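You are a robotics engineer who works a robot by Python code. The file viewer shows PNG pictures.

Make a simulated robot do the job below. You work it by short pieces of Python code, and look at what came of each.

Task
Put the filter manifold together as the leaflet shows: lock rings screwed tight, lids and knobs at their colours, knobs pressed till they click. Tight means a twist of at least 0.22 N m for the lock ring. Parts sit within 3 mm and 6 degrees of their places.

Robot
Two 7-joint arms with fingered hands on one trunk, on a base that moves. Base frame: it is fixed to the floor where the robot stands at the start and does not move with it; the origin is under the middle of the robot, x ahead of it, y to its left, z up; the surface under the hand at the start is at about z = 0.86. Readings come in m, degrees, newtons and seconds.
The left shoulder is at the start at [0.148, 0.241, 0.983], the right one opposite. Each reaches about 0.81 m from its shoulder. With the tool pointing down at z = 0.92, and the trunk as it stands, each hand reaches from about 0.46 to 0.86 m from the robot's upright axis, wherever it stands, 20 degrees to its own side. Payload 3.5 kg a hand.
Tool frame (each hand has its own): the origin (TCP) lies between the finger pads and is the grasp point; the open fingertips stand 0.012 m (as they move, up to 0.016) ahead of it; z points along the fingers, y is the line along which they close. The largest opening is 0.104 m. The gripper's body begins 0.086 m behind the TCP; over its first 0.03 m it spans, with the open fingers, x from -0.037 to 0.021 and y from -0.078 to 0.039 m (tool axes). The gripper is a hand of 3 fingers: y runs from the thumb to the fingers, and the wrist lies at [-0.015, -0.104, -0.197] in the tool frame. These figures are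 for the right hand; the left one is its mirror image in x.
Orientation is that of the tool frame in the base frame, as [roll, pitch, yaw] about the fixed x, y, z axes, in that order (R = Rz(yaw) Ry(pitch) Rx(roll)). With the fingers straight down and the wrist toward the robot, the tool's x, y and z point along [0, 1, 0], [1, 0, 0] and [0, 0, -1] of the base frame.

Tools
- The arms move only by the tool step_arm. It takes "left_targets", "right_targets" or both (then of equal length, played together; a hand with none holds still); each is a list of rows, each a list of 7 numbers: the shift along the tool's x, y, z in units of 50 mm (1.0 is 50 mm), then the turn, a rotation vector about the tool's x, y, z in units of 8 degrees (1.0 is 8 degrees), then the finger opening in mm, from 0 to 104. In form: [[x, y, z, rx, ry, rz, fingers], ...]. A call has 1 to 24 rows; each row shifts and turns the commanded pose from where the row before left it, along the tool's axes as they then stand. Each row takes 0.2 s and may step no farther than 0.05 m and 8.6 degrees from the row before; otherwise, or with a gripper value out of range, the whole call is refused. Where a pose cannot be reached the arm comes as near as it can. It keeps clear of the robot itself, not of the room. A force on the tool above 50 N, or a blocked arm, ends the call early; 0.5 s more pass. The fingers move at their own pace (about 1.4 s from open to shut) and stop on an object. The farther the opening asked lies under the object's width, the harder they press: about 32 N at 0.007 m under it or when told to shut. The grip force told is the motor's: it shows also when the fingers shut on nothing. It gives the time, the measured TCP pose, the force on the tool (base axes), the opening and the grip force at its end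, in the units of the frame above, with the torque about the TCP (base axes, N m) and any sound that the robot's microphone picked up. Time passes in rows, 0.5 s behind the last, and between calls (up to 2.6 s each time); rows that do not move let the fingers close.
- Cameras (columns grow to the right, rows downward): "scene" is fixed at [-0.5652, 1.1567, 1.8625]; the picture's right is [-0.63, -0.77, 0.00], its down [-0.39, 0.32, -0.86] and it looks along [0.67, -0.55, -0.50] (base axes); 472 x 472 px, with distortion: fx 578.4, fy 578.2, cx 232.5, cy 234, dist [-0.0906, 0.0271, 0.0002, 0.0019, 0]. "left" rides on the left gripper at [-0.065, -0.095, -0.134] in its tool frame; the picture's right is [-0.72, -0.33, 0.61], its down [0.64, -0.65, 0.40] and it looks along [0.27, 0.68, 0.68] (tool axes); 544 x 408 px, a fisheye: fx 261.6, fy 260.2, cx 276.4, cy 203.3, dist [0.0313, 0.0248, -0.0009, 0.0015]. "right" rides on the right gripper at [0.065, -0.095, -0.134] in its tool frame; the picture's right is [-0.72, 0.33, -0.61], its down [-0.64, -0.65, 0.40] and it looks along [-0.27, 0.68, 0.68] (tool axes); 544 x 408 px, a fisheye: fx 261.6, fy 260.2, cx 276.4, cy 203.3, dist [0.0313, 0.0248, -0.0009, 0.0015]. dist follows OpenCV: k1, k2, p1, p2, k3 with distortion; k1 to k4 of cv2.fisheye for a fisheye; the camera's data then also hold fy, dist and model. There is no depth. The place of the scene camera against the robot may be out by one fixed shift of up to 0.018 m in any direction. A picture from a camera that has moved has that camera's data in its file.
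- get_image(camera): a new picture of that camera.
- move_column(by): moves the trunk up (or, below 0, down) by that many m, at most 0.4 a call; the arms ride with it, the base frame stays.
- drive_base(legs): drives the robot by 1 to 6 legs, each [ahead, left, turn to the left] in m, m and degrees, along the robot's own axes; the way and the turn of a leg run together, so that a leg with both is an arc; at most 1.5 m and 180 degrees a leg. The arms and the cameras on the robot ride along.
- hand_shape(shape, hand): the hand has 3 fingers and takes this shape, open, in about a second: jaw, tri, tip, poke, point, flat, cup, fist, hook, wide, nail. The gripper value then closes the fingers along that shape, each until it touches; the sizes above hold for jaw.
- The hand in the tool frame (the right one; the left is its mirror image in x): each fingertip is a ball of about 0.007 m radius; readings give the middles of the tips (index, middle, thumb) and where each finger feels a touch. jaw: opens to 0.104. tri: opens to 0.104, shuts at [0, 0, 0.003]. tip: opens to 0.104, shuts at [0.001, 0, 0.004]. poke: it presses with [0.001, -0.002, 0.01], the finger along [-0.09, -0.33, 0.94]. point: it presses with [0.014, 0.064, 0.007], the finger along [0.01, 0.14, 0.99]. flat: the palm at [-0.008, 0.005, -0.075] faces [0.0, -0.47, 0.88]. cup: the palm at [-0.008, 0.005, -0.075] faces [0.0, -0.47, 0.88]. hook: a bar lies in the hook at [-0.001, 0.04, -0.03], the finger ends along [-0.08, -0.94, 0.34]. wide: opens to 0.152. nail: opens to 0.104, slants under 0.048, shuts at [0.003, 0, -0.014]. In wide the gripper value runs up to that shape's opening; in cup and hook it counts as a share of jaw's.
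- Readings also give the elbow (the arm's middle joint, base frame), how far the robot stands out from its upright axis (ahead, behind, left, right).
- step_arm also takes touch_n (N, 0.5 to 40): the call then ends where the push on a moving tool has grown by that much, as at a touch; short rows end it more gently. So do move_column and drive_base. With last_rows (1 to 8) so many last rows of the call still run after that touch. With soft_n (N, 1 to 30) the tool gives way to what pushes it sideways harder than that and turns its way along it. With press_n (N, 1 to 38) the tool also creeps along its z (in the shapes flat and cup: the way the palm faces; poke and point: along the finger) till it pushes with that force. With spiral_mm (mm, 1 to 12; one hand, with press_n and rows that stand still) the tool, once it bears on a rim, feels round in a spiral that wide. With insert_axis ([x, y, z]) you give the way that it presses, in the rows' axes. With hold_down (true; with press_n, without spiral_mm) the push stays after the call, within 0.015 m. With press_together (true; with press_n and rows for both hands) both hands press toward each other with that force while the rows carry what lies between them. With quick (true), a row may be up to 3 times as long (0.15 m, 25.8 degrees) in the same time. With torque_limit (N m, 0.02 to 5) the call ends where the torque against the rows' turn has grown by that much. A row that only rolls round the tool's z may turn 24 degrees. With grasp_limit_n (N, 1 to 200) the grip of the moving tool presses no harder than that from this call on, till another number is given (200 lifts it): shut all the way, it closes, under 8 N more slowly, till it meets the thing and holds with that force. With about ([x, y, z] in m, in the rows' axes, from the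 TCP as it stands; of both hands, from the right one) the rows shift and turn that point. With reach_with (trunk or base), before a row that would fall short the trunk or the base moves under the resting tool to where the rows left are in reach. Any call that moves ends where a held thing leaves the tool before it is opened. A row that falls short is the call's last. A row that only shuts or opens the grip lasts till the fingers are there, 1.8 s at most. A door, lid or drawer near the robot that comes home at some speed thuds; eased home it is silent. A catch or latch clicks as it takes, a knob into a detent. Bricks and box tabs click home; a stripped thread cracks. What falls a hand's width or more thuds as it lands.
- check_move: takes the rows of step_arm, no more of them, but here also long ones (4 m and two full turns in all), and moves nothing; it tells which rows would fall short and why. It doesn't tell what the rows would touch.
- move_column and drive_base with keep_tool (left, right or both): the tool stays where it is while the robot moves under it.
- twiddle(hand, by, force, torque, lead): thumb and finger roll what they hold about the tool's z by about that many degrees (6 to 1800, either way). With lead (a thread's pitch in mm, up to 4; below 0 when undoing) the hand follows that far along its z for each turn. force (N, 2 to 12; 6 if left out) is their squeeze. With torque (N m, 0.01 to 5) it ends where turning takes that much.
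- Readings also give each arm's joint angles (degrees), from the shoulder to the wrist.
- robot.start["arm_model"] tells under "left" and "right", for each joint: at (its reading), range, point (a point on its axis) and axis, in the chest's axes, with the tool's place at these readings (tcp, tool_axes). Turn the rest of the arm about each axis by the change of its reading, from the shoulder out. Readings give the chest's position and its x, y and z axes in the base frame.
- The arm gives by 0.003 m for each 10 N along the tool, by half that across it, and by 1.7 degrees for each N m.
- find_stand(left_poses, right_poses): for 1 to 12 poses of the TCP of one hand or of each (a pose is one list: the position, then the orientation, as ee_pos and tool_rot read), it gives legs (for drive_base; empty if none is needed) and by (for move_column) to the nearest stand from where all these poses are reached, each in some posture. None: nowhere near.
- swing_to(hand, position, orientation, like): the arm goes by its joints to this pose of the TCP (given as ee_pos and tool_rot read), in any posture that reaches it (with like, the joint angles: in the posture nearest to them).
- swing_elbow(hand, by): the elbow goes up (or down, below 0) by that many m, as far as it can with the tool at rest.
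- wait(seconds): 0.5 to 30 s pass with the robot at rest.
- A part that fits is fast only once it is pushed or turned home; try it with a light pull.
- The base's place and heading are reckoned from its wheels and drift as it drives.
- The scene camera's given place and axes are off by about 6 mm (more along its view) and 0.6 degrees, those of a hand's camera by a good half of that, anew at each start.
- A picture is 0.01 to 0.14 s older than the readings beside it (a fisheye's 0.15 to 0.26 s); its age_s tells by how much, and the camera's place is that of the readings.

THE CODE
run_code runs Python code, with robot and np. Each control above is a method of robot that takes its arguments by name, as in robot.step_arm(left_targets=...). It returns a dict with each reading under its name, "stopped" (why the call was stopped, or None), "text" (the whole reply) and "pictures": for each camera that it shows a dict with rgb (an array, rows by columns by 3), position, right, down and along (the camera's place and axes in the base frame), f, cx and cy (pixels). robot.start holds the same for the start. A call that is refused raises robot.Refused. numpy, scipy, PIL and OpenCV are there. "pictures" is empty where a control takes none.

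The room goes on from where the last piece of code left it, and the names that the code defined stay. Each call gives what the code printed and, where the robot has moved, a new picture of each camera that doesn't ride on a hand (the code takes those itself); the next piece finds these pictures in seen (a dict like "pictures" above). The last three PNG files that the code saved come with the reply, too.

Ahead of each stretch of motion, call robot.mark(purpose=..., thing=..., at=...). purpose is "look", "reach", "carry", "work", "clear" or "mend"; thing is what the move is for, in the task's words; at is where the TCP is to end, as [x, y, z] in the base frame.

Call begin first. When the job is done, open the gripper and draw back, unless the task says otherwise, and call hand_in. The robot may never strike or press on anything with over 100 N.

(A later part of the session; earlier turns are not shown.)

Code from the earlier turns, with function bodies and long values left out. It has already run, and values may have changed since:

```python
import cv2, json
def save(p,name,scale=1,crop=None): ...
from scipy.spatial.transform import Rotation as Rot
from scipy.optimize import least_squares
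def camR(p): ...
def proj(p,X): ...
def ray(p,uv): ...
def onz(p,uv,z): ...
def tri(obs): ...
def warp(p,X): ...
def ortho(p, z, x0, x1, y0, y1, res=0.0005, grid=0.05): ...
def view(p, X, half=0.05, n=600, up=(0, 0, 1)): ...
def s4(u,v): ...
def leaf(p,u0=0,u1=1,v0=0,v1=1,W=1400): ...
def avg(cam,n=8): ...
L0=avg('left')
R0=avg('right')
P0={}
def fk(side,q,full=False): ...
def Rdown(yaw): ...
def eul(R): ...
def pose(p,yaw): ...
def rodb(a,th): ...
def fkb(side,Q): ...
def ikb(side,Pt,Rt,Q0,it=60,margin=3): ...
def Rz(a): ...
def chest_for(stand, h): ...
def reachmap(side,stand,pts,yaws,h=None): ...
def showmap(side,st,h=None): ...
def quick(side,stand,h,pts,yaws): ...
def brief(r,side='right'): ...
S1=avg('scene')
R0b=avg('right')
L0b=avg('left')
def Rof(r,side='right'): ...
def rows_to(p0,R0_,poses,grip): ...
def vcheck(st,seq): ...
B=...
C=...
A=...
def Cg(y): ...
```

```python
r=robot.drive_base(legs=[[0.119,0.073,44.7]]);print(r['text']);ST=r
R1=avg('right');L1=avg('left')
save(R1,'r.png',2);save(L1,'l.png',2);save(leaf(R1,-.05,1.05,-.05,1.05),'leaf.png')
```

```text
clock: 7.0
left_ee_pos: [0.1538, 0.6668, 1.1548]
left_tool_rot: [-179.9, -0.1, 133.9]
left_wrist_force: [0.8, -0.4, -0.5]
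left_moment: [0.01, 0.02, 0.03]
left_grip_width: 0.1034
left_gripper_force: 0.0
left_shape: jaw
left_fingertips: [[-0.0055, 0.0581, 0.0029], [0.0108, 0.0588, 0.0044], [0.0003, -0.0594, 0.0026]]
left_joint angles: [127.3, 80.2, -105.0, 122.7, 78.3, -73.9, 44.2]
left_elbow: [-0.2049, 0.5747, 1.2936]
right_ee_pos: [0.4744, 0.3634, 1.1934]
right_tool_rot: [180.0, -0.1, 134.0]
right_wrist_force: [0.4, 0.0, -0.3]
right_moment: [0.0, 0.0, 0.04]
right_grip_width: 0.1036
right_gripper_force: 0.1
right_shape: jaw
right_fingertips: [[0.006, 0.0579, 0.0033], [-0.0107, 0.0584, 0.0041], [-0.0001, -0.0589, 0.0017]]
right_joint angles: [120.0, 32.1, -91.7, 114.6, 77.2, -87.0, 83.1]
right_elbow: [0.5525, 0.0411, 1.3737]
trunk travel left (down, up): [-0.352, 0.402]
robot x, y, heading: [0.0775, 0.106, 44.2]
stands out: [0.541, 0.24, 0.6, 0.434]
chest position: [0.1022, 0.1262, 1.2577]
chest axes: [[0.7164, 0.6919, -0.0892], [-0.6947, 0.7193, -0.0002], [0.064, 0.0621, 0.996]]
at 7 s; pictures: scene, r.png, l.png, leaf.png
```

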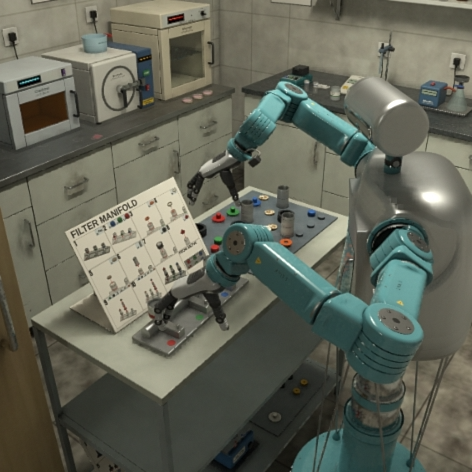

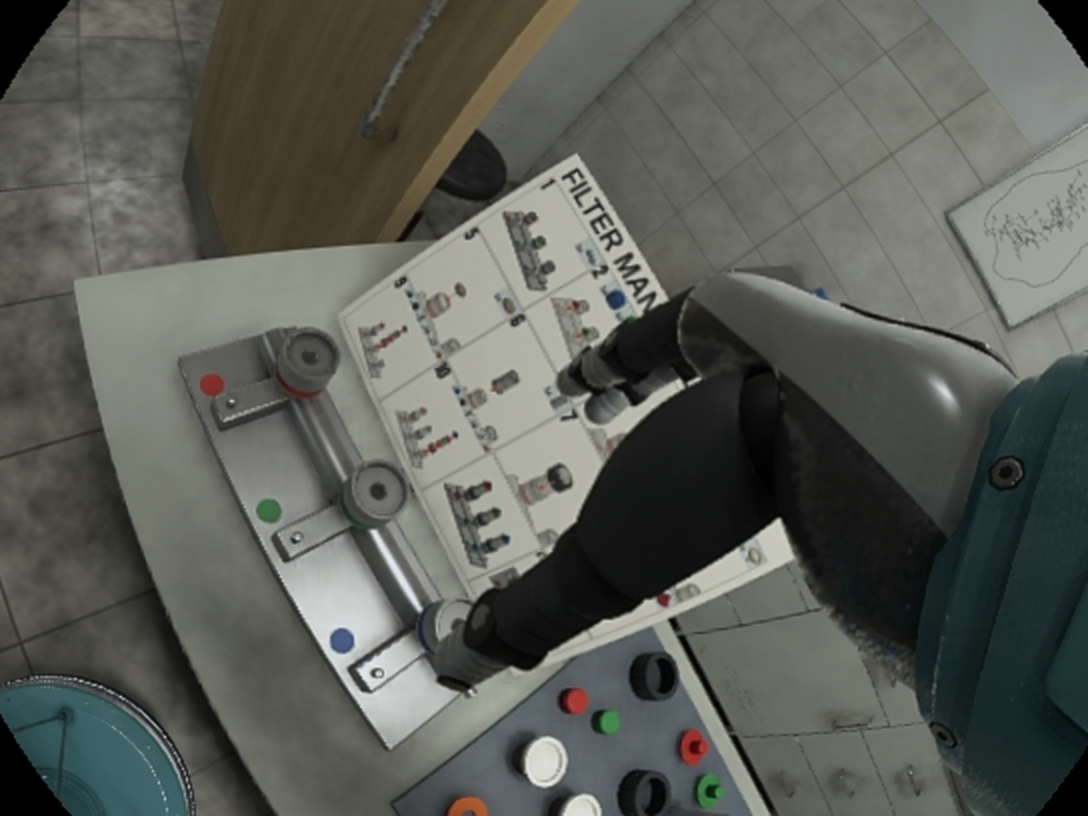

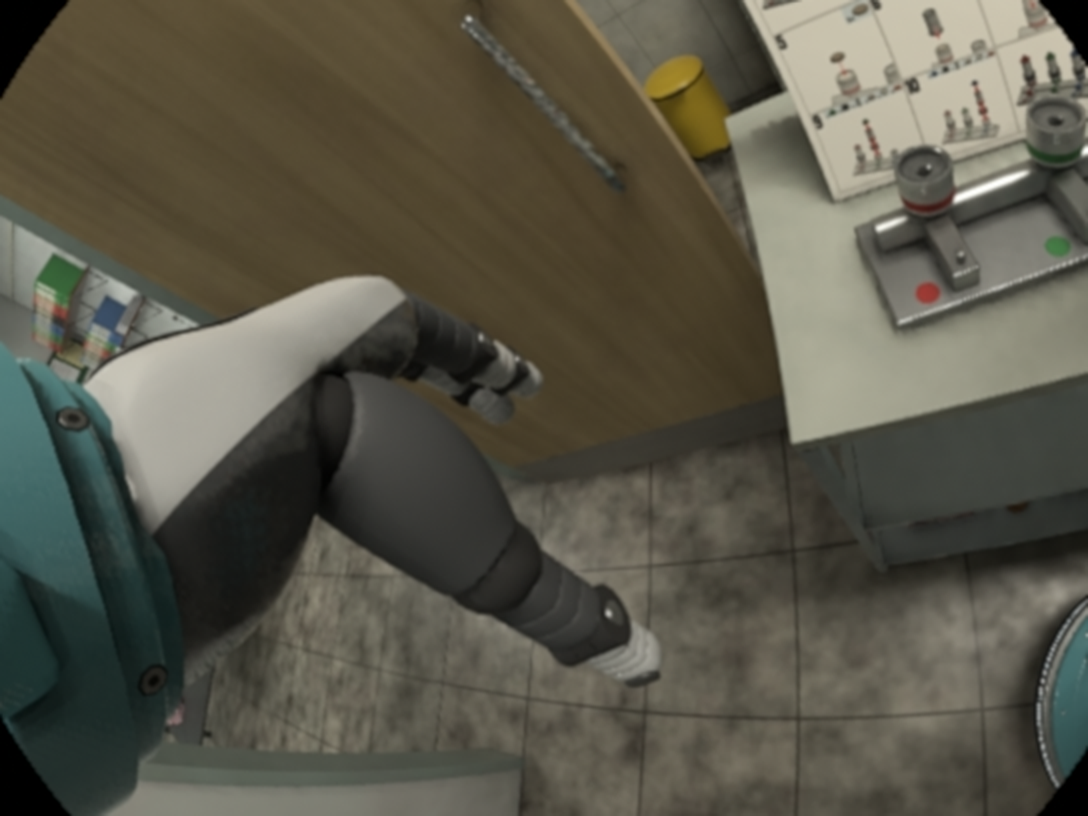

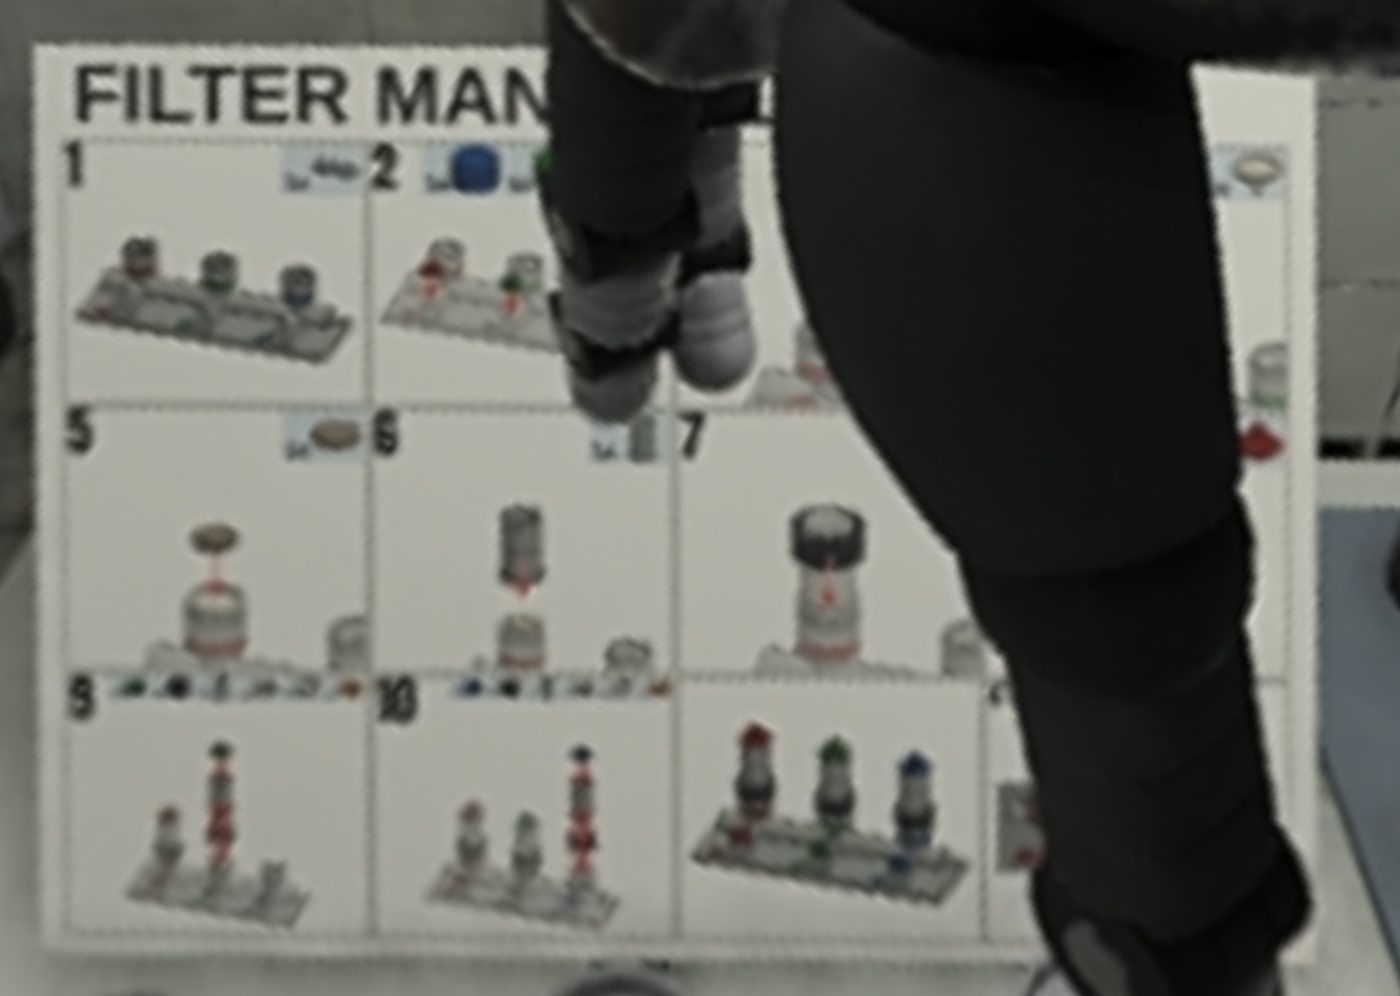

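```python
DB=[]
def snap(r=None,n=6,cam='right',tag=''):
    global ST
    if r is not None: ST=r
    p=avg(cam,n)
    p['tcp']=np.array(ST[cam+'_ee_pos']);p['Rt']=Rof(ST,cam);p['cam']=cam;p['tag']=tag
    DB.append(p);p['id']=len(DB)-1
    return p
R1=snap(tag='afterdrive');L1=snap(cam='left')
print((R1['position']-R1['tcp'])@R1['Rt'],(R1['Rt'].T@camR(R1)).T)
def mont(ims,cols=2):
    ims=[i['rgb'] if isinstance(i,dict) else i for i in ims]
    while len(ims)%cols: ims.append(ims[0]*0)
    return np.vstack([np.hstack(ims[i:i+cols]) for i in range(0,len(ims),cols)])
def gam(im,g=0.7):
    im=im['rgb'] if isinstance(im,dict) else im
    return ((im/255.)**g*255).astype(np.uint8)
save(mont([view(R1,[0.47,0.54,0.92],0.07,700),view(R1,[0.51,0.42,0.92],0.07,700),view(L1,[0.47,0.54,0.92],0.07,700),view(S1,[0.48,0.545,0.915],0.07,700)]),'a.png')
```

```text
[ 0.0647 -0.0937 -0.1329] [[-0.7194  0.3246 -0.6141]
 [-0.6402 -0.6528  0.4049]
 [-0.2694  0.6845  0.6775]]
at 7 s; pictures: a.png
```

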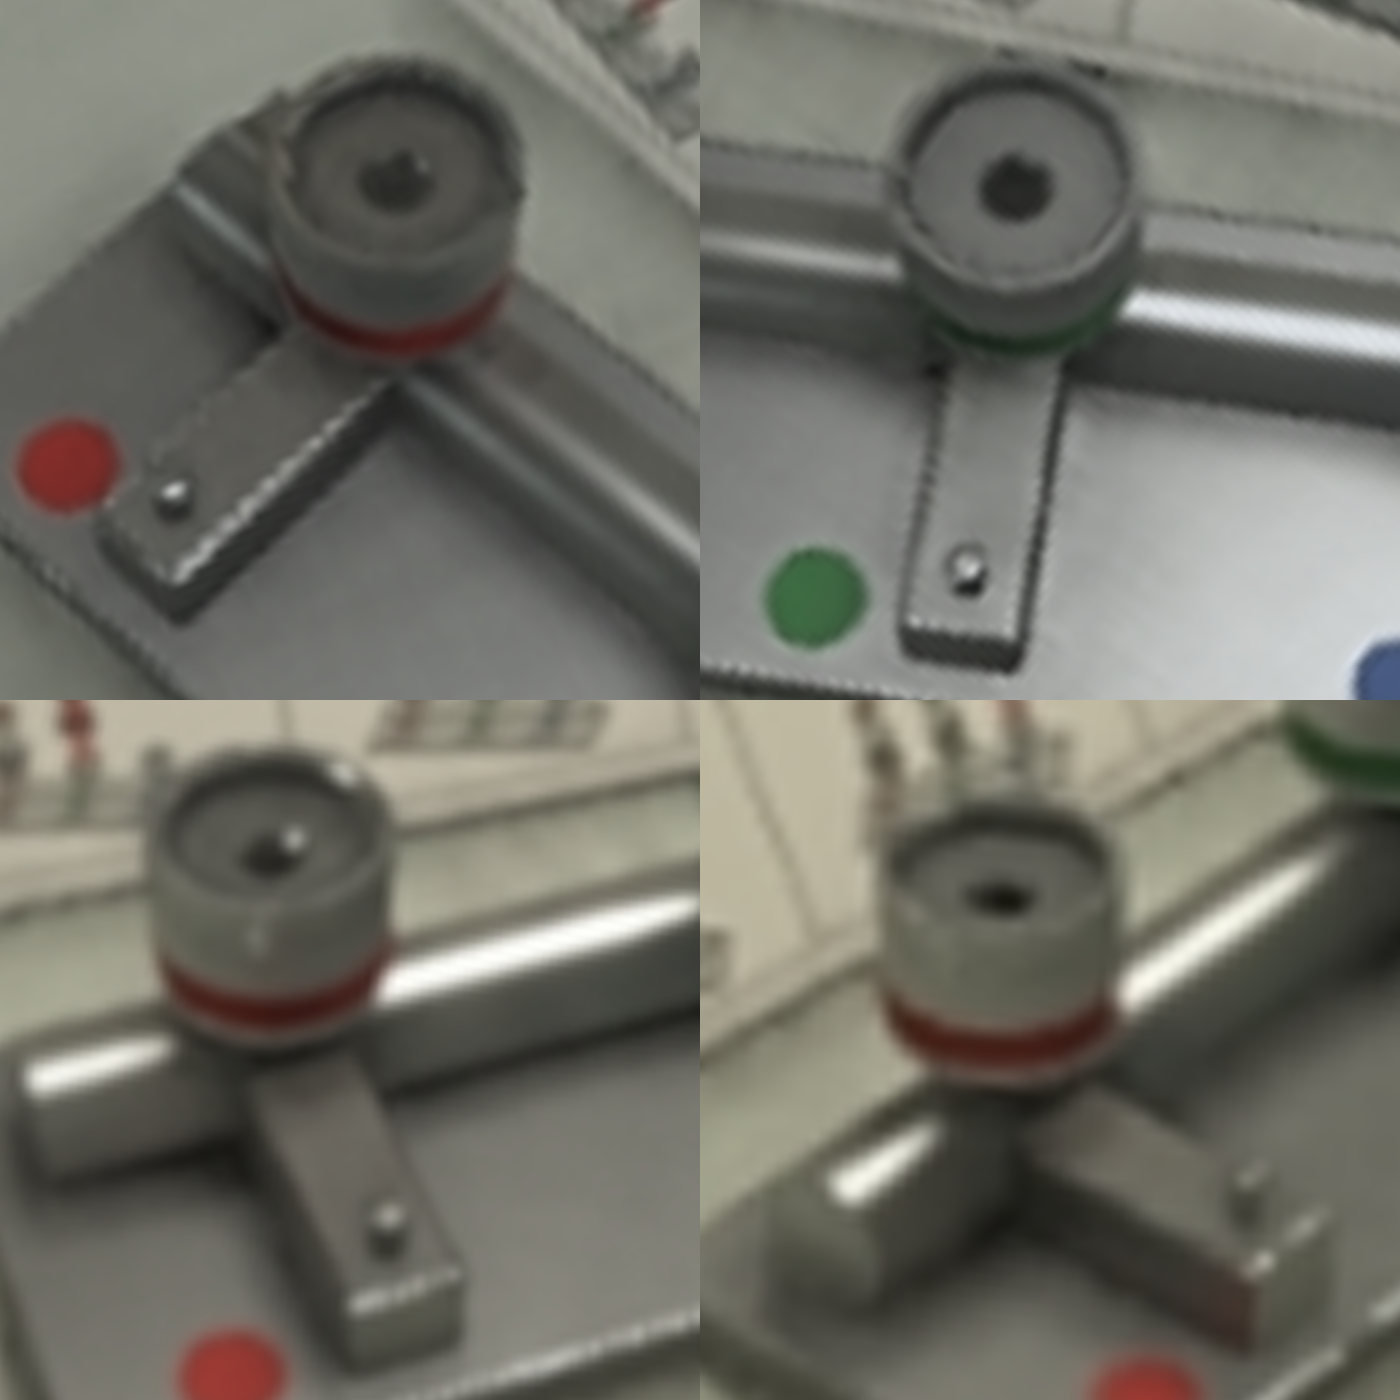

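```python
def off(p,pos,rot):
    Rt=Rot.from_euler('xyz',rot,degrees=True).as_matrix();print((p['position']-np.array(pos))@Rt,(Rt.T@camR(p)).T.ravel())
off(R0,robot.start['right_ee_pos'],robot.start['right_tool_rot'])
off(R0b,[0.4646,-0.0904,1.192],[-179.9,-0.1,90.0])
off(R1,ST['right_ee_pos'],ST['right_tool_rot'])
print(R0['position'],R0b['position'],L0['position'],L0b['position'])
print(repr(ST['right_ee_pos']),repr(R1['position'][0]),ST['right_tool_rot'])
for i in range(3): print(robot.get_image(camera='right')['pictures']['right']['position'])
print([m for m in dir(robot) if not m.startswith('_')])
VRa=view(R1,[0.47,0.54,0.92],0.07,700);VLa=view(L1,[0.47,0.54,0.92],0.07,700)
for nm,a,b in [('hole',(396,179),(272,152)),('pin',(175,487),(386,515)),('dot',(68,465),(232,673))]:
    print(nm,tri([(VRa,a),(VLa,b)]))
```

```text
[ 0.0663 -0.0928 -0.1343] [-0.7186  0.3229 -0.6159 -0.6404 -0.6525  0.405  -0.2712  0.6855  0.6756]
[ 0.0694 -0.0936 -0.1335] [-0.7188  0.3239 -0.6151 -0.6405 -0.6527  0.4046 -0.2705  0.6849  0.6766]
[ 0.0647 -0.0937 -0.1329] [-0.7194  0.3246 -0.6141 -0.6402 -0.6528  0.4049 -0.2694  0.6845  0.6775]
[ 0.3715 -0.0229  1.3265] [ 0.3712 -0.0212  1.3258] [0.349  0.2859 1.2895] [0.3493 0.286  1.2892]
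[0.4744, 0.3634, 1.1934] np.float64(0.3622) [180.0, -0.1, 134.0]
[0.3622 0.3447 1.3264]
[0.3622 0.3447 1.3264]
[0.3622 0.3447 1.3264]
['Refused', 'start']
hole (array([0.4875, 0.5528, 0.956 ]), [array([  1.3, -11. ]), array([7.5, 7.8])])
pin (array([0.4276, 0.5332, 0.9171]), [array([  1.8, -11.8]), array([9.1, 8.3])])
dot (array([0.4152, 0.5635, 0.8848]), [array([  1.8, -11.4]), array([9.2, 8.5])])
at 7 s; pictures: none, as the robot has not moved
```

```python
r=robot.wait(seconds=0.5);brief(r);brief(r,'left')
p=robot.get_image(camera='right')['pictures']['right'];print(p['position']);off(p,r['right_ee_pos'],r['right_tool_rot'])
p=robot.get_image(camera='left')['pictures']['left'];print(p['position']);off(p,r['left_ee_pos'],r['left_tool_rot'])
off(L0,robot.start['left_ee_pos'],robot.start['left_tool_rot'])
print(r['chest position'],r['robot x, y, heading'],r['right_joint angles'])
```

```text
stopped: None | t 7.6 | pos [0.4746, 0.3635, 1.1933] rot [180.0, -0.1, 134.0] F [-0.1, 0.1, 0.7] M [0.0, 0.01, 0.01] w 0.1036 gf 0.1
stopped: None | t 7.6 | pos [0.154, 0.6668, 1.1548] rot [-179.9, -0.1, 133.9] F [0.4, -0.6, -0.3] M [0.0, 0.01, 0.01] w 0.1034 gf 0.1
[0.3624 0.3448 1.3264]
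[ 0.0647 -0.0937 -0.133 ] [-0.7195  0.3248 -0.614  -0.6402 -0.6528  0.405  -0.2692  0.6844  0.6776]
[0.1311 0.5546 1.2899]
[-0.0647 -0.0945 -0.135 ] [-0.721  -0.3237  0.6126  0.6387 -0.6535  0.4065  0.2687  0.6844  0.6779]
[-0.0666 -0.0952 -0.1352] [-0.7202 -0.3263  0.6123  0.6399 -0.6532  0.4046  0.2679  0.6832  0.6793]
[0.1024, 0.1263, 1.2577] [0.0776, 0.1061, 44.2] [120.0, 32.1, -91.7, 114.6, 77.2, -87.0, 83.1]
at 8 s; pictures: scene
```

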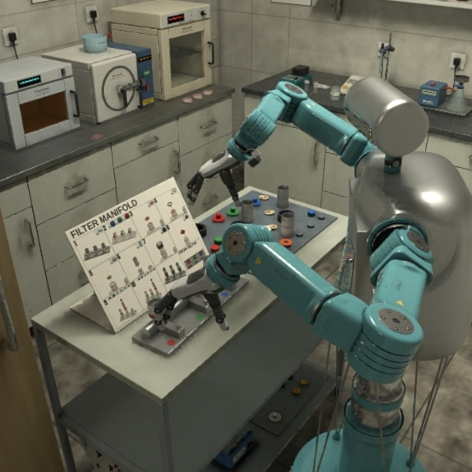

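```python
from scipy.interpolate import PchipInterpolator
ST=r
CMD={'p':np.array(ST['right_ee_pos']),'R':Rdown(44.0),'g':104.}
def yawof(R): return np.degrees(np.arctan2(R[1,1],R[0,1]))
def plan(wps,step=0.045,dyaw=8.0,grip=None,ease=True,gspan=(0,1),nmin=1):
    # wps: list of (x,y,z,yaw); smooth path from the commanded pose
    y0=yawof(CMD['R'])
    if y0<-120: y0+=360
    W=np.array([list(CMD['p'])+[y0]]+[list(w) for w in wps],float)
    seg=np.maximum(np.linalg.norm(np.diff(W[:,:3],axis=0),axis=1)/step,np.abs(np.diff(W[:,3]))/dyaw)+1e-6
    s=np.r_[0,np.cumsum(seg)]
    f=PchipInterpolator(s,W) if len(W)>2 else (lambda x: W[0]+(np.asarray(x)[...,None]/s[-1])*(W[1]-W[0]))
    ss=np.linspace(0,s[-1],600);D=f(ss)
    c=np.r_[0,np.cumsum(np.maximum(np.linalg.norm(np.diff(D[:,:3],axis=0),axis=1)/step,np.abs(np.diff(D[:,3]))/dyaw)+1e-9)]
    n=max(nmin,int(np.ceil(c[-1]-1e-3)))
    w=np.ones(n)
    if ease and n>=3:
        n+=1;w=np.ones(n);w[0]=0.55;w[-1]=0.45
    u=np.cumsum(w)/w.sum()
    Q=f(np.interp(u*c[-1],c,ss))
    g1=CMD['g'] if grip is None else grip
    gs=CMD['g']+(g1-CMD['g'])*np.clip((u-gspan[0])/(gspan[1]-gspan[0]),0,1)
    return [(q[:3],Rdown(q[3])) for q in Q],[float(g) for g in gs]
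LOG=[]
def run(poses,gs,check=True,quiet=False,**kw):
    global ST
    for i in range(0,len(poses),24):
        ps=poses[i:i+24];g=gs[i:i+24]
        rows=rows_to(CMD['p'],CMD['R'],ps,g)
        if check:
            c=robot.check_move(right_targets=rows).get('right hand would fall short')
            if c: raise Exception('short: '+c)
        r=robot.step_arm(right_targets=rows,**kw);ST=r;LOG.append(r['text'])
        CMD['p']=np.array(ps[-1][0]);CMD['R']=ps[-1][1];CMD['g']=g[-1]
        if r['stopped'] or any(k in kw for k in ('press_n','soft_n')):
            CMD['p']=np.array(r['right_ee_pos']);CMD['R']=Rof(r)
        if not quiet:
            brief(r);print('   meas-cmd mm',np.round((np.array(r['right_ee_pos'])-ps[-1][0])*1000,1),{k:v for k,v in r.items() if k not in KNOWN})
        if r['stopped']: break
    return r
KNOWN=set(robot.start.keys())
def go(wps,grip=None,step=0.045,dyaw=8.0,gspan=(0,1),ease=True,nmin=1,**kw):
    ps,gs=plan(wps,step,dyaw,grip,ease,gspan,nmin);return run(ps,gs,**kw)
def cen(p,X,r=0.012,col=None,half=None):
    pass
# knob from the last picture
print(onz(R1,(574/2-.25,699/2-.25),0.888),onz(R1,(606/2-.25,720/2-.25),0.888))
robot.mark(purpose='reach',thing='red knob',at=[0.705,0.188,0.885])
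r=go([(0.62,0.25,1.09,34),(0.70,0.19,0.99,27),(0.705,0.188,0.935,26)],grip=48)
print(r['right_fingertips'],r['chest position'])
R2=snap(r,tag='hover knobR');save(R2,'r.png',2)
off(R2,r['right_ee_pos'],r['right_tool_rot'])
```

```text
[0.6998 0.2009 0.888 ] [0.7319 0.1619 0.888 ]
stopped: None | t 10.2 | pos [0.7049, 0.1879, 0.9373] rot [179.9, 0.1, 116.4] F [-0.7, -0.4, 0.1] M [0.0, -0.03, 0.03] w 0.0479 gf 0.0
   meas-cmd mm [-0.1 -0.1  2.3] {"right joints allow a turn about the tool's z of": [150.0, -30.0]}
[[0.0059, 0.0316, 0.0039], [-0.0114, 0.0313, 0.0038], [-0.0003, -0.0311, 0.0029]] [0.1026, 0.1272, 1.2557]
[ 0.0657 -0.0919 -0.1344] [-0.7194  0.3251 -0.6139 -0.6398 -0.6543  0.4033 -0.2705  0.6829  0.6787]
at 10 s; pictures: scene, r.png
```

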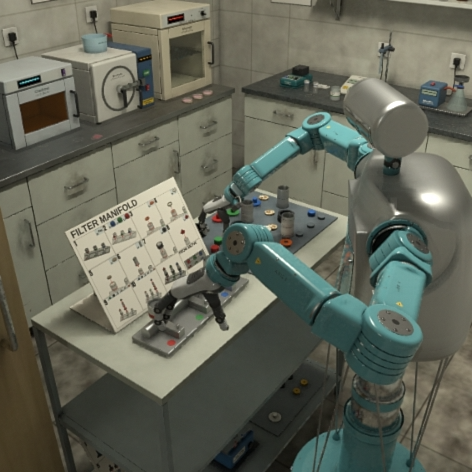

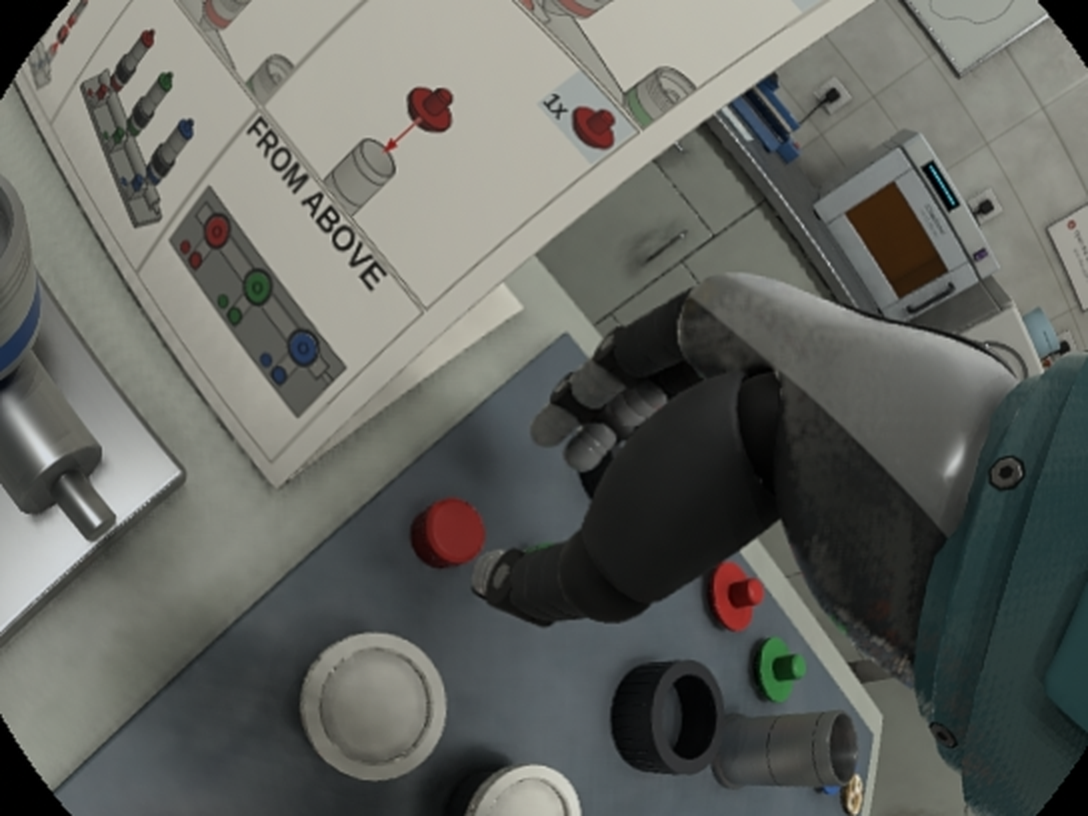

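```python
MP0=np.array([0.0655,-0.094,-0.134])
M0=np.array([[-0.7194,0.3246,-0.6141],[-0.6402,-0.6530,0.4046],[-0.2697,0.6843,0.6775]]).T
u_,_,v_=np.linalg.svd(M0);M0=u_@v_
MNT={'p':MP0.copy(),'R':M0.copy()}
def withpose(p,tcp,Rt):
    q=dict(p);q['position']=np.array(tcp)+Rt@MNT['p'];Rc=Rt@MNT['R'];q['right'],q['down'],q['along']=Rc.T;q['tcp']=np.array(tcp);q['Rt']=Rt;return q
def cal(p): return withpose(p,p['tcp'],p['Rt'])
def toolcam(p): return withpose(p,np.zeros(3),np.eye(3))
def circ(c,r,n=72,R=None):
    a=np.linspace(0,2*np.pi,n,endpoint=False);P=r*np.c_[np.cos(a),np.sin(a),0*a]
    if R is not None: P=P@R.T
    return np.array(c)+P
def dots(v,P,col=(0,255,0),rad=1):
    for u in proj(v,P).reshape(-1,2):
        if np.all(np.abs(u)<5000): cv2.circle(v['rgb'],(int(round(u[0]*16)),int(round(u[1]*16))),rad*16,col,-1,cv2.LINE_AA,4)
def ball(v,c,r,col=(0,255,255)):
    a=np.array(c)-v['position'];a/=np.linalg.norm(a);e1=np.cross(a,[0.3,0.2,1]);e1/=np.linalg.norm(e1);e2=np.cross(a,e1)
    dots(v,circ(c,r,30,np.array([e1,e2,a]).T),col)
R2['tips']=np.array(r['right_fingertips']);R1['tips']=np.array(robot.start['right_fingertips'])
ims=[]
for p in (R1,R2):
    v=view(toolcam(p),[0,0,0],0.065,800,up=(0,0,-1));v['rgb']=gam(v)
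    for t in p['tips']: ball(v,t,0.007)
    dots(v,[[0,0,0]],(255,0,0),3);ims.append(v)
save(mont(ims),'a.png')
save(mont([gam(view(cal(R2),[0.70,0.2,0.882],0.03,700)),gam(view(cal(R2),[0.63,0.165,0.9],0.035,700)),gam(view(cal(R2),[0.75,0.06,0.89],0.045,700)),gam(view(cal(R2),[0.79,-0.01,0.915],0.06,700))]),'b.png')
```

```text
at 10 s; pictures: a.png, b.png
```

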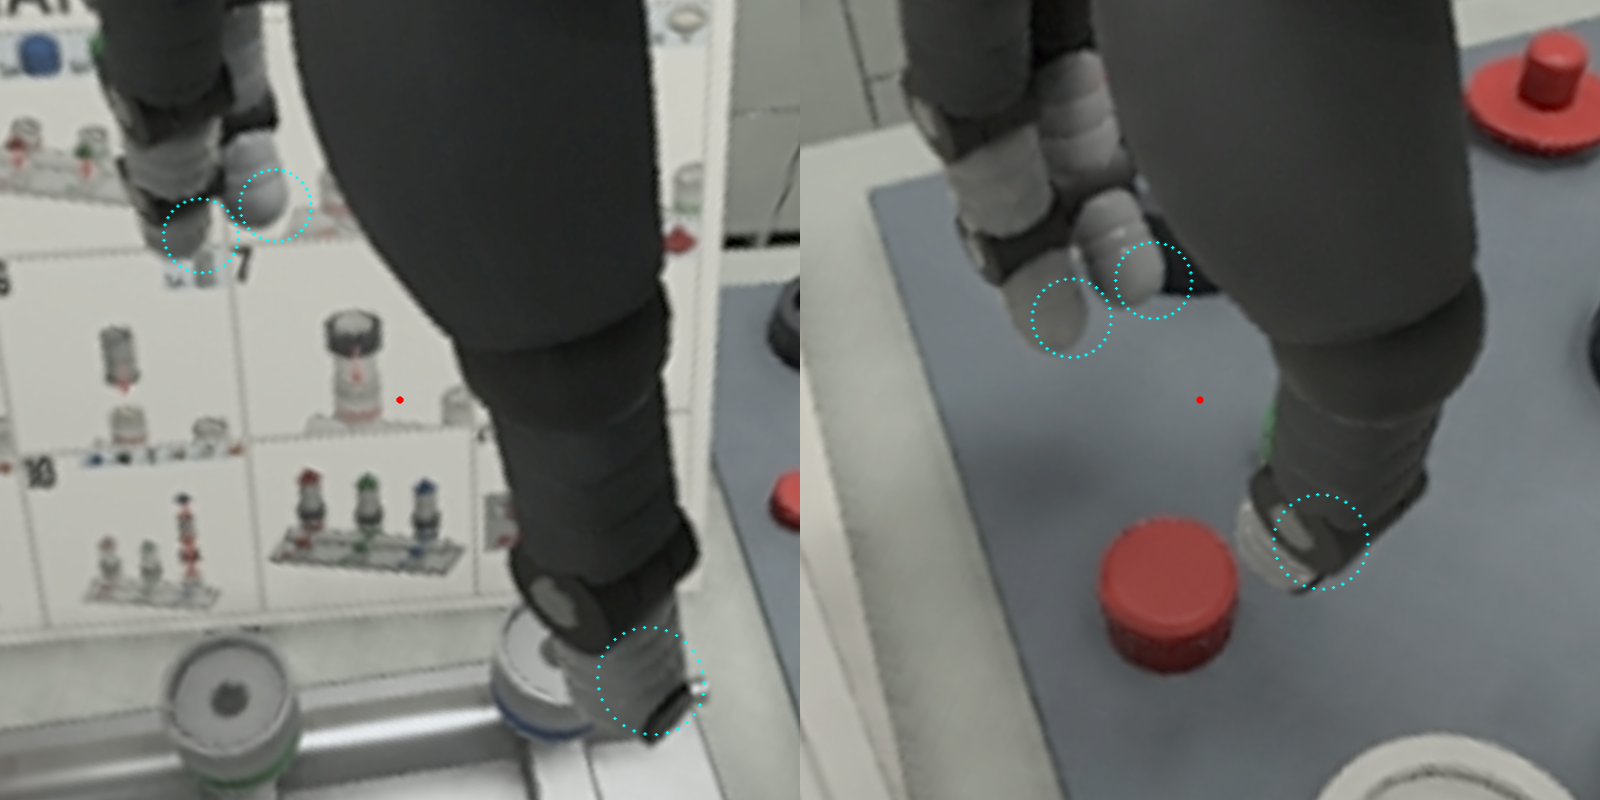

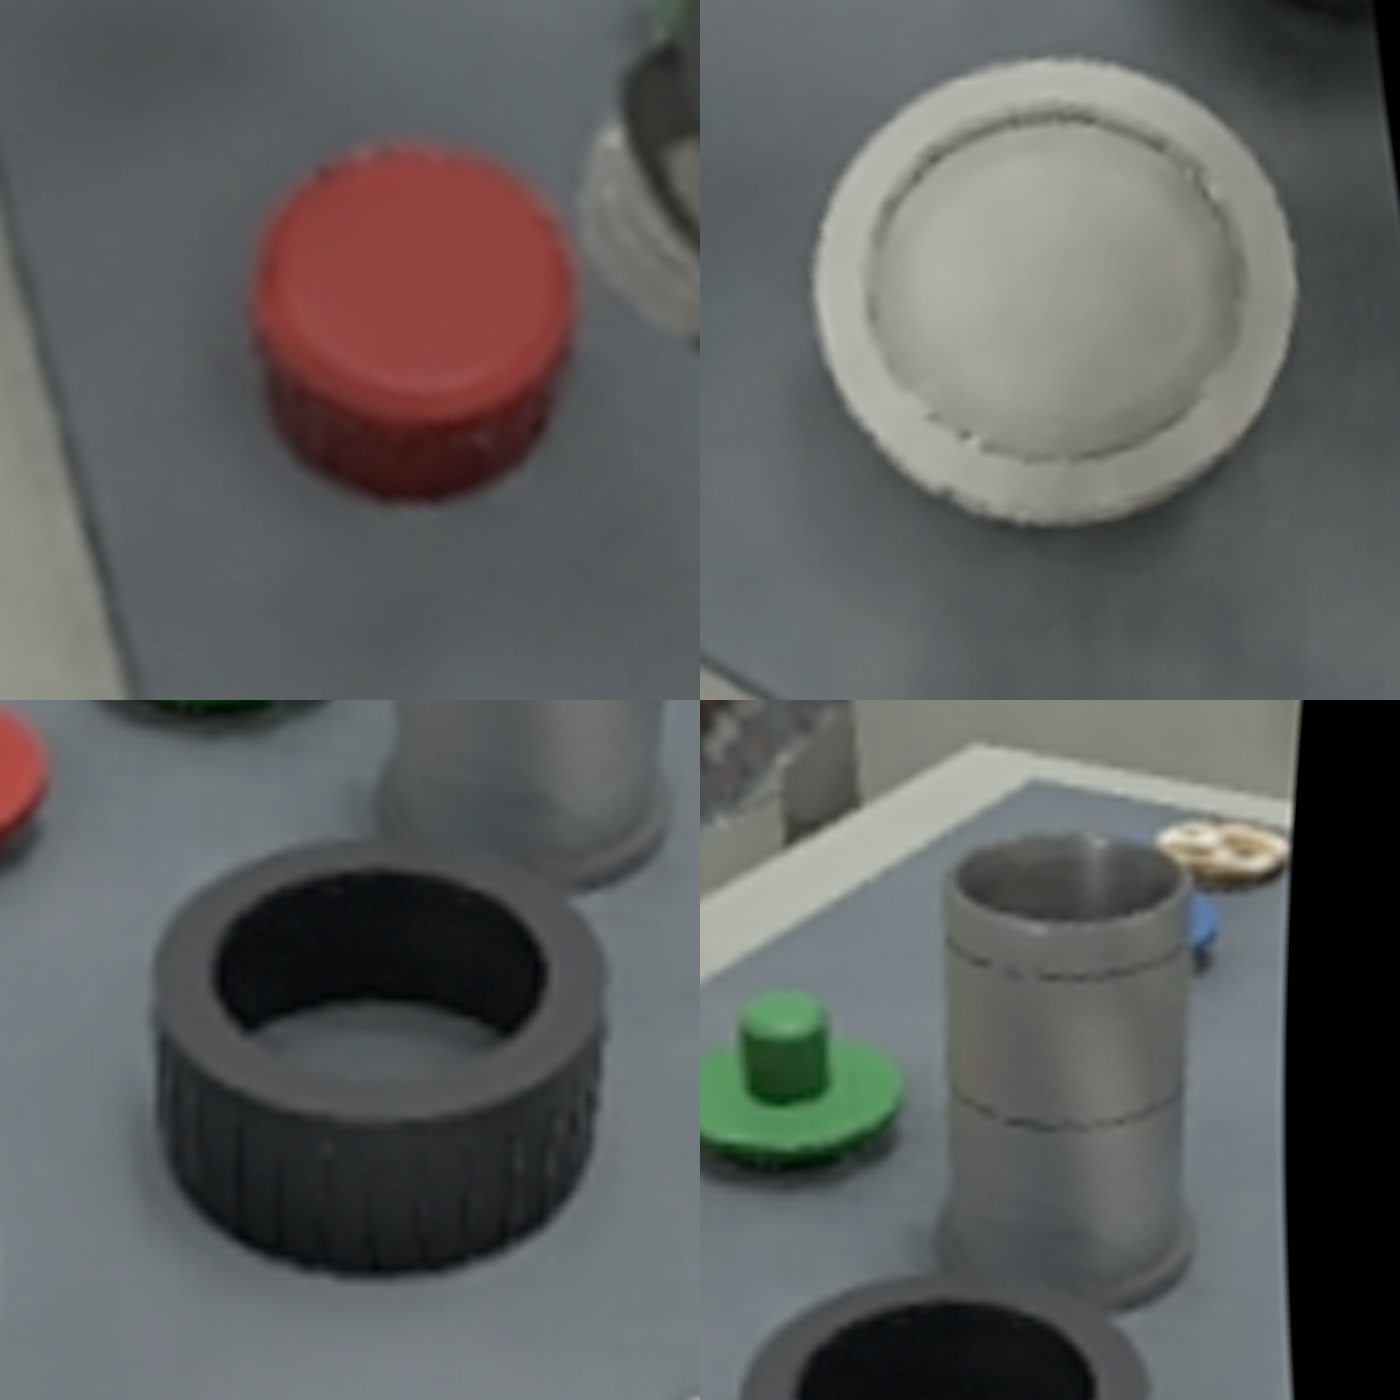

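```python
from scipy.ndimage import map_coordinates,gaussian_filter
def feat(p,kind):
    a=p['rgb'].astype(float);R_,G,B=a[...,0],a[...,1],a[...,2]
    f={'lum':lambda:(R_+G+B)/3,'dark':lambda:-(R_+G+B)/3,'red':lambda:R_-(G+B)/2,'green':lambda:G-(R_+B)/2,'blue':lambda:B-(R_+G)/2,'orange':lambda:R_-B,'nor':lambda:B-R_}[kind]()
    return f
def handmask(p):
    m=np.zeros(p['rgb'].shape[:2],np.uint8)
    if p.get('cam')!='right': return m
    poly=np.array([(1088,340),(1010,365),(850,295),(725,262),(675,285),(600,330),(600,440),(570,520),(570,610),(650,615),(780,530),(850,650),(915,700),(920,816),(1088,816)])/2
    cv2.fillPoly(m,[poly.astype(np.int32)],1)
    if 'tips' in p:
        t=proj(toolcam(p),p['tips'])
        for i,(b,w) in enumerate([((345,165),26),((350,185),26),((315,275),36)]):
            cv2.line(m,tuple(np.round(t[i]).astype(int).tolist()),b,1,w)
    return m
def cfit(p,c,r,kind='lum',arc=None,search=0.006,free_r=True,win=1.5,mask=True,Rc=None,n=96):
    # edge with the feature high inside the circle. arc=(mid,half) in degrees from the side facing the camera
    f=gaussian_filter(feat(p,kind),0.5);c=np.array(c,float);hm=handmask(p) if mask else np.zeros(f.shape,np.uint8)
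    Rc=np.eye(3) if Rc is None else Rc
    d=(p['position']-c)@Rc;a0=np.arctan2(d[1],d[0])
    if arc is None: a=np.linspace(0,2*np.pi,n,endpoint=False)
    else:
        arcs=arc if isinstance(arc,list) else [arc]
        a=np.concatenate([a0+np.radians(np.linspace(m-h,m+h,max(6,int(n*h/180)))) for m,h in arcs])
    U=np.c_[np.cos(a),np.sin(a),0*a]@Rc.T;T=np.c_[-np.sin(a),np.cos(a),0*a]@Rc.T
    def geom(c,r):
        uv=proj(p,c+r*U);t=proj(p,c+r*U+1e-4*T)-uv;o=proj(p,c+(r+1e-4)*U)-uv
        nn=np.c_[t[:,1],-t[:,0]];nn/=np.linalg.norm(nn,axis=1)[:,None];nn*=np.sign((nn*o).sum(1))[:,None]
        H,W=f.shape;ok=(uv[:,0]>3)&(uv[:,0]<W-4)&(uv[:,1]>3)&(uv[:,1]<H-4)
        iu=np.clip(np.round(uv).astype(int),0,[W-1,H-1]);ok&=hm[iu[:,1],iu[:,0]]==0
        return uv,nn,ok
    def samp(uv,o=1): return map_coordinates(f,[uv[...,1],uv[...,0]],order=o,mode='nearest')
    uv,nn,ok=geom(c,r)
    if ok.sum()<0.3*len(a): return None
    if search>0:
        pxm=np.linalg.norm(c-p['position'])/p['f'];g=np.arange(-search,search+1e-9,pxm*0.6)
        S=np.array([(x,y,0) for x in g for y in g])@Rc.T
        sh=proj(p,c+S)-proj(p,c)
        sc=samp(uv[ok]-0.9*nn[ok]+sh[:,None])-samp(uv[ok]+0.9*nn[ok]+sh[:,None])
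        sc=(np.sign(sc)*np.sqrt(np.abs(sc))).mean(1);c=c+S[np.argmax(sc)]
    ts=np.arange(-win-0.5,win+0.51,0.1)
    for it in range(4):
        uv,nn,ok=geom(c,r)
        pr=samp(uv[:,None]+ts[None,:,None]*nn[:,None],3)
        gr=pr[:,:-10]-pr[:,10:];k=gr.argmax(1);st=gr.max(1);tt=ts[5:-5][k]
        ok&=(k>0)&(k<gr.shape[1]-1)
        if ok.sum()<8: return None
        ok&=st>0.3*np.percentile(st[ok],70)
        E=uv+tt[:,None]*nn
        def res(x):
            cc=c+Rc@np.array([x[0],x[1],0])/1000;rr=r+(x[2]/1000 if free_r else 0)
            return np.r_[((proj(p,cc+rr*U)-E)*nn).sum(1)[ok],1e-3*x[2]]
        s=least_squares(res,np.zeros(3),loss='soft_l1',f_scale=0.25)
        c=c+Rc@np.array([s.x[0],s.x[1],0])/1000;r=r+(s.x[2]/1000 if free_r else 0)
    return dict(c=c,r=r,rms=float(np.sqrt(np.mean(s.fun**2))),n=ok.mean(),E=E[ok],uv=proj(p,c),ang=r/np.linalg.norm(c-p['position']))
def showfit(p,F,n=350,k=1.6):
    v=view(p,F['c'],max(F['r']*k,0.012),n);v['rgb']=gam(v);dots(v,circ(F['c'],F['r'],40),(0,255,0),1);return v
LM={}
def addlm(name,c,r,kind,arc=None,typ=None): LM[name]=dict(c=np.array(c,float),r=r,kind=kind,arc=arc,typ=typ or name[:-1],alive=True)
for k in ['gask1','gask2','gask3']: addlm(k,P0[k],0.0205,'orange',(180,95))
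for k in ['sup1','sup2','sup3']: addlm(k,P0[k],0.0235,'lum',(180,100))
for k in ['ring1','ring2','ring3']: addlm(k,P0[k],0.021,'dark',(180,110))
for k,kind in zip('RGB',['red','green','blue']):
    addlm('knob'+k,P0['knob'+k],0.012,kind,(180,95))
for k,uv,kind in [('R',(212,384),'red'),('G',(269,510),'green'),('B',(342,640),'blue')]:
    addlm('dot'+k,onz(cal(R1),np.array(uv)/2-.25,0.883),0.01,kind)
for k,uv in [('R',(311,357)),('G',(379,490))]:
    addlm('hole'+k,onz(cal(R1),np.array(uv)/2-.25,0.953),0.007,'dark')
OBS=[]
def observe(p,names=None,search=0.006,shift=np.zeros(3),show=None,q=None,maxrms=0.45,minn=0.55):
    global OBS
    q=q or cal(p);ims=[];
    for k in names or [k for k in LM if LM[k]['alive']]:
        L=LM[k]
        if (L['c']-q['position'])@q['along']<0.0: continue
        F=cfit(q,L['c']+shift,L['r'],L['kind'],L['arc'],search)
        if F is None: continue
        good=F['rms']<maxrms and F['n']>minn and abs(F['r']/L['r']-1)<0.15
        if show: print(k,F['c'],'r %.2f rms %.2f n %.2f'%(F['r']*1000,F['rms'],F['n']),'' if good else 'BAD')
        OBS=[o for o in OBS if not(o['id']==p['id'] and o['lm']==k)]
        if good:
            OBS.append(dict(id=p['id'],lm=k,E=F['E']))
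            if show:
                v=showfit(q,F,280);cv2.putText(v['rgb'],k,(5,20),0,0.6,(255,255,0),1);ims.append(v)
    if show and ims: save(mont(ims,5),show)
R0['tcp']=np.array(robot.start['right_ee_pos']);R0['Rt']=Rof(robot.start);R0['cam']='right';R0['tips']=R1['tips'];DB.append(R0);R0['id']=len(DB)-1;R0['pre']=True
observe(R0,search=0.008,show='a.png');print()
observe(R1,search=0.016,show='b.png');print()
observe(R2,search=0.016,show='c.png')
```

```text
gask1 [0.5477 0.1348 0.8907] r 19.47 rms 0.04 n 1.00 
gask2 [0.5605 0.0645 0.892 ] r 19.24 rms 0.05 n 1.00 
gask3 [ 0.5791 -0.0087  0.8936] r 19.40 rms 0.06 n 1.00 
sup1 [0.6315 0.1548 0.9088] r 23.78 rms 0.12 n 1.00 
sup2 [0.6475 0.0833 0.9103] r 23.75 rms 0.11 n 1.00 
sup3 [0.664  0.0123 0.9112] r 23.91 rms 0.09 n 1.00 
ring1 [0.8259 0.168  0.9064] r 21.46 rms 0.55 n 0.84 BAD
ring2 [0.7449 0.0475 0.9076] r 20.94 rms 0.15 n 1.00 
ring3 [ 0.6989 -0.1251  0.9095] r 21.08 rms 0.19 n 1.00 
knobR [0.6999 0.188  0.8938] r 12.91 rms 0.07 n 1.00 
knobG [0.7329 0.1491 0.8932] r 12.69 rms 0.05 n 1.00 
knobB [ 0.6673 -0.2186  0.8974] r 12.99 rms 0.09 n 1.00 

sup1 [0.6304 0.1644 0.9088] r 24.00 rms 0.12 n 1.00 
ring1 [0.827  0.1756 0.9064] r 21.62 rms 0.55 n 0.91 BAD
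ring2 [0.7444 0.0598 0.9076] r 21.35 rms 0.08 n 0.66 
knobR [0.6987 0.1992 0.8938] r 13.21 rms 0.05 n 1.00 
knobG [0.7317 0.1597 0.8932] r 13.03 rms 0.02 n 1.00 
dotR [0.4133 0.5628 0.883 ] r 10.51 rms 0.06 n 1.00 
dotG [0.4509 0.4455 0.883 ] r 10.29 rms 0.10 n 1.00 
dotB [0.489 0.328 0.883] r 10.22 rms 0.09 n 1.00 
holeR [0.4859 0.5524 0.953 ] r 6.62 rms 0.33 n 1.00 
holeG [0.5241 0.435  0.953 ] r 6.86 rms 0.17 n 1.00 

sup1 [0.6329 0.1613 0.9088] r 23.07 rms 0.11 n 1.00 
ring2 [0.7437 0.0609 0.9076] r 20.40 rms 0.11 n 1.00 
knobR [0.6996 0.1947 0.8938] r 12.99 rms 0.10 n 1.00
at 10 s; pictures: a.png, b.png, c.png
```

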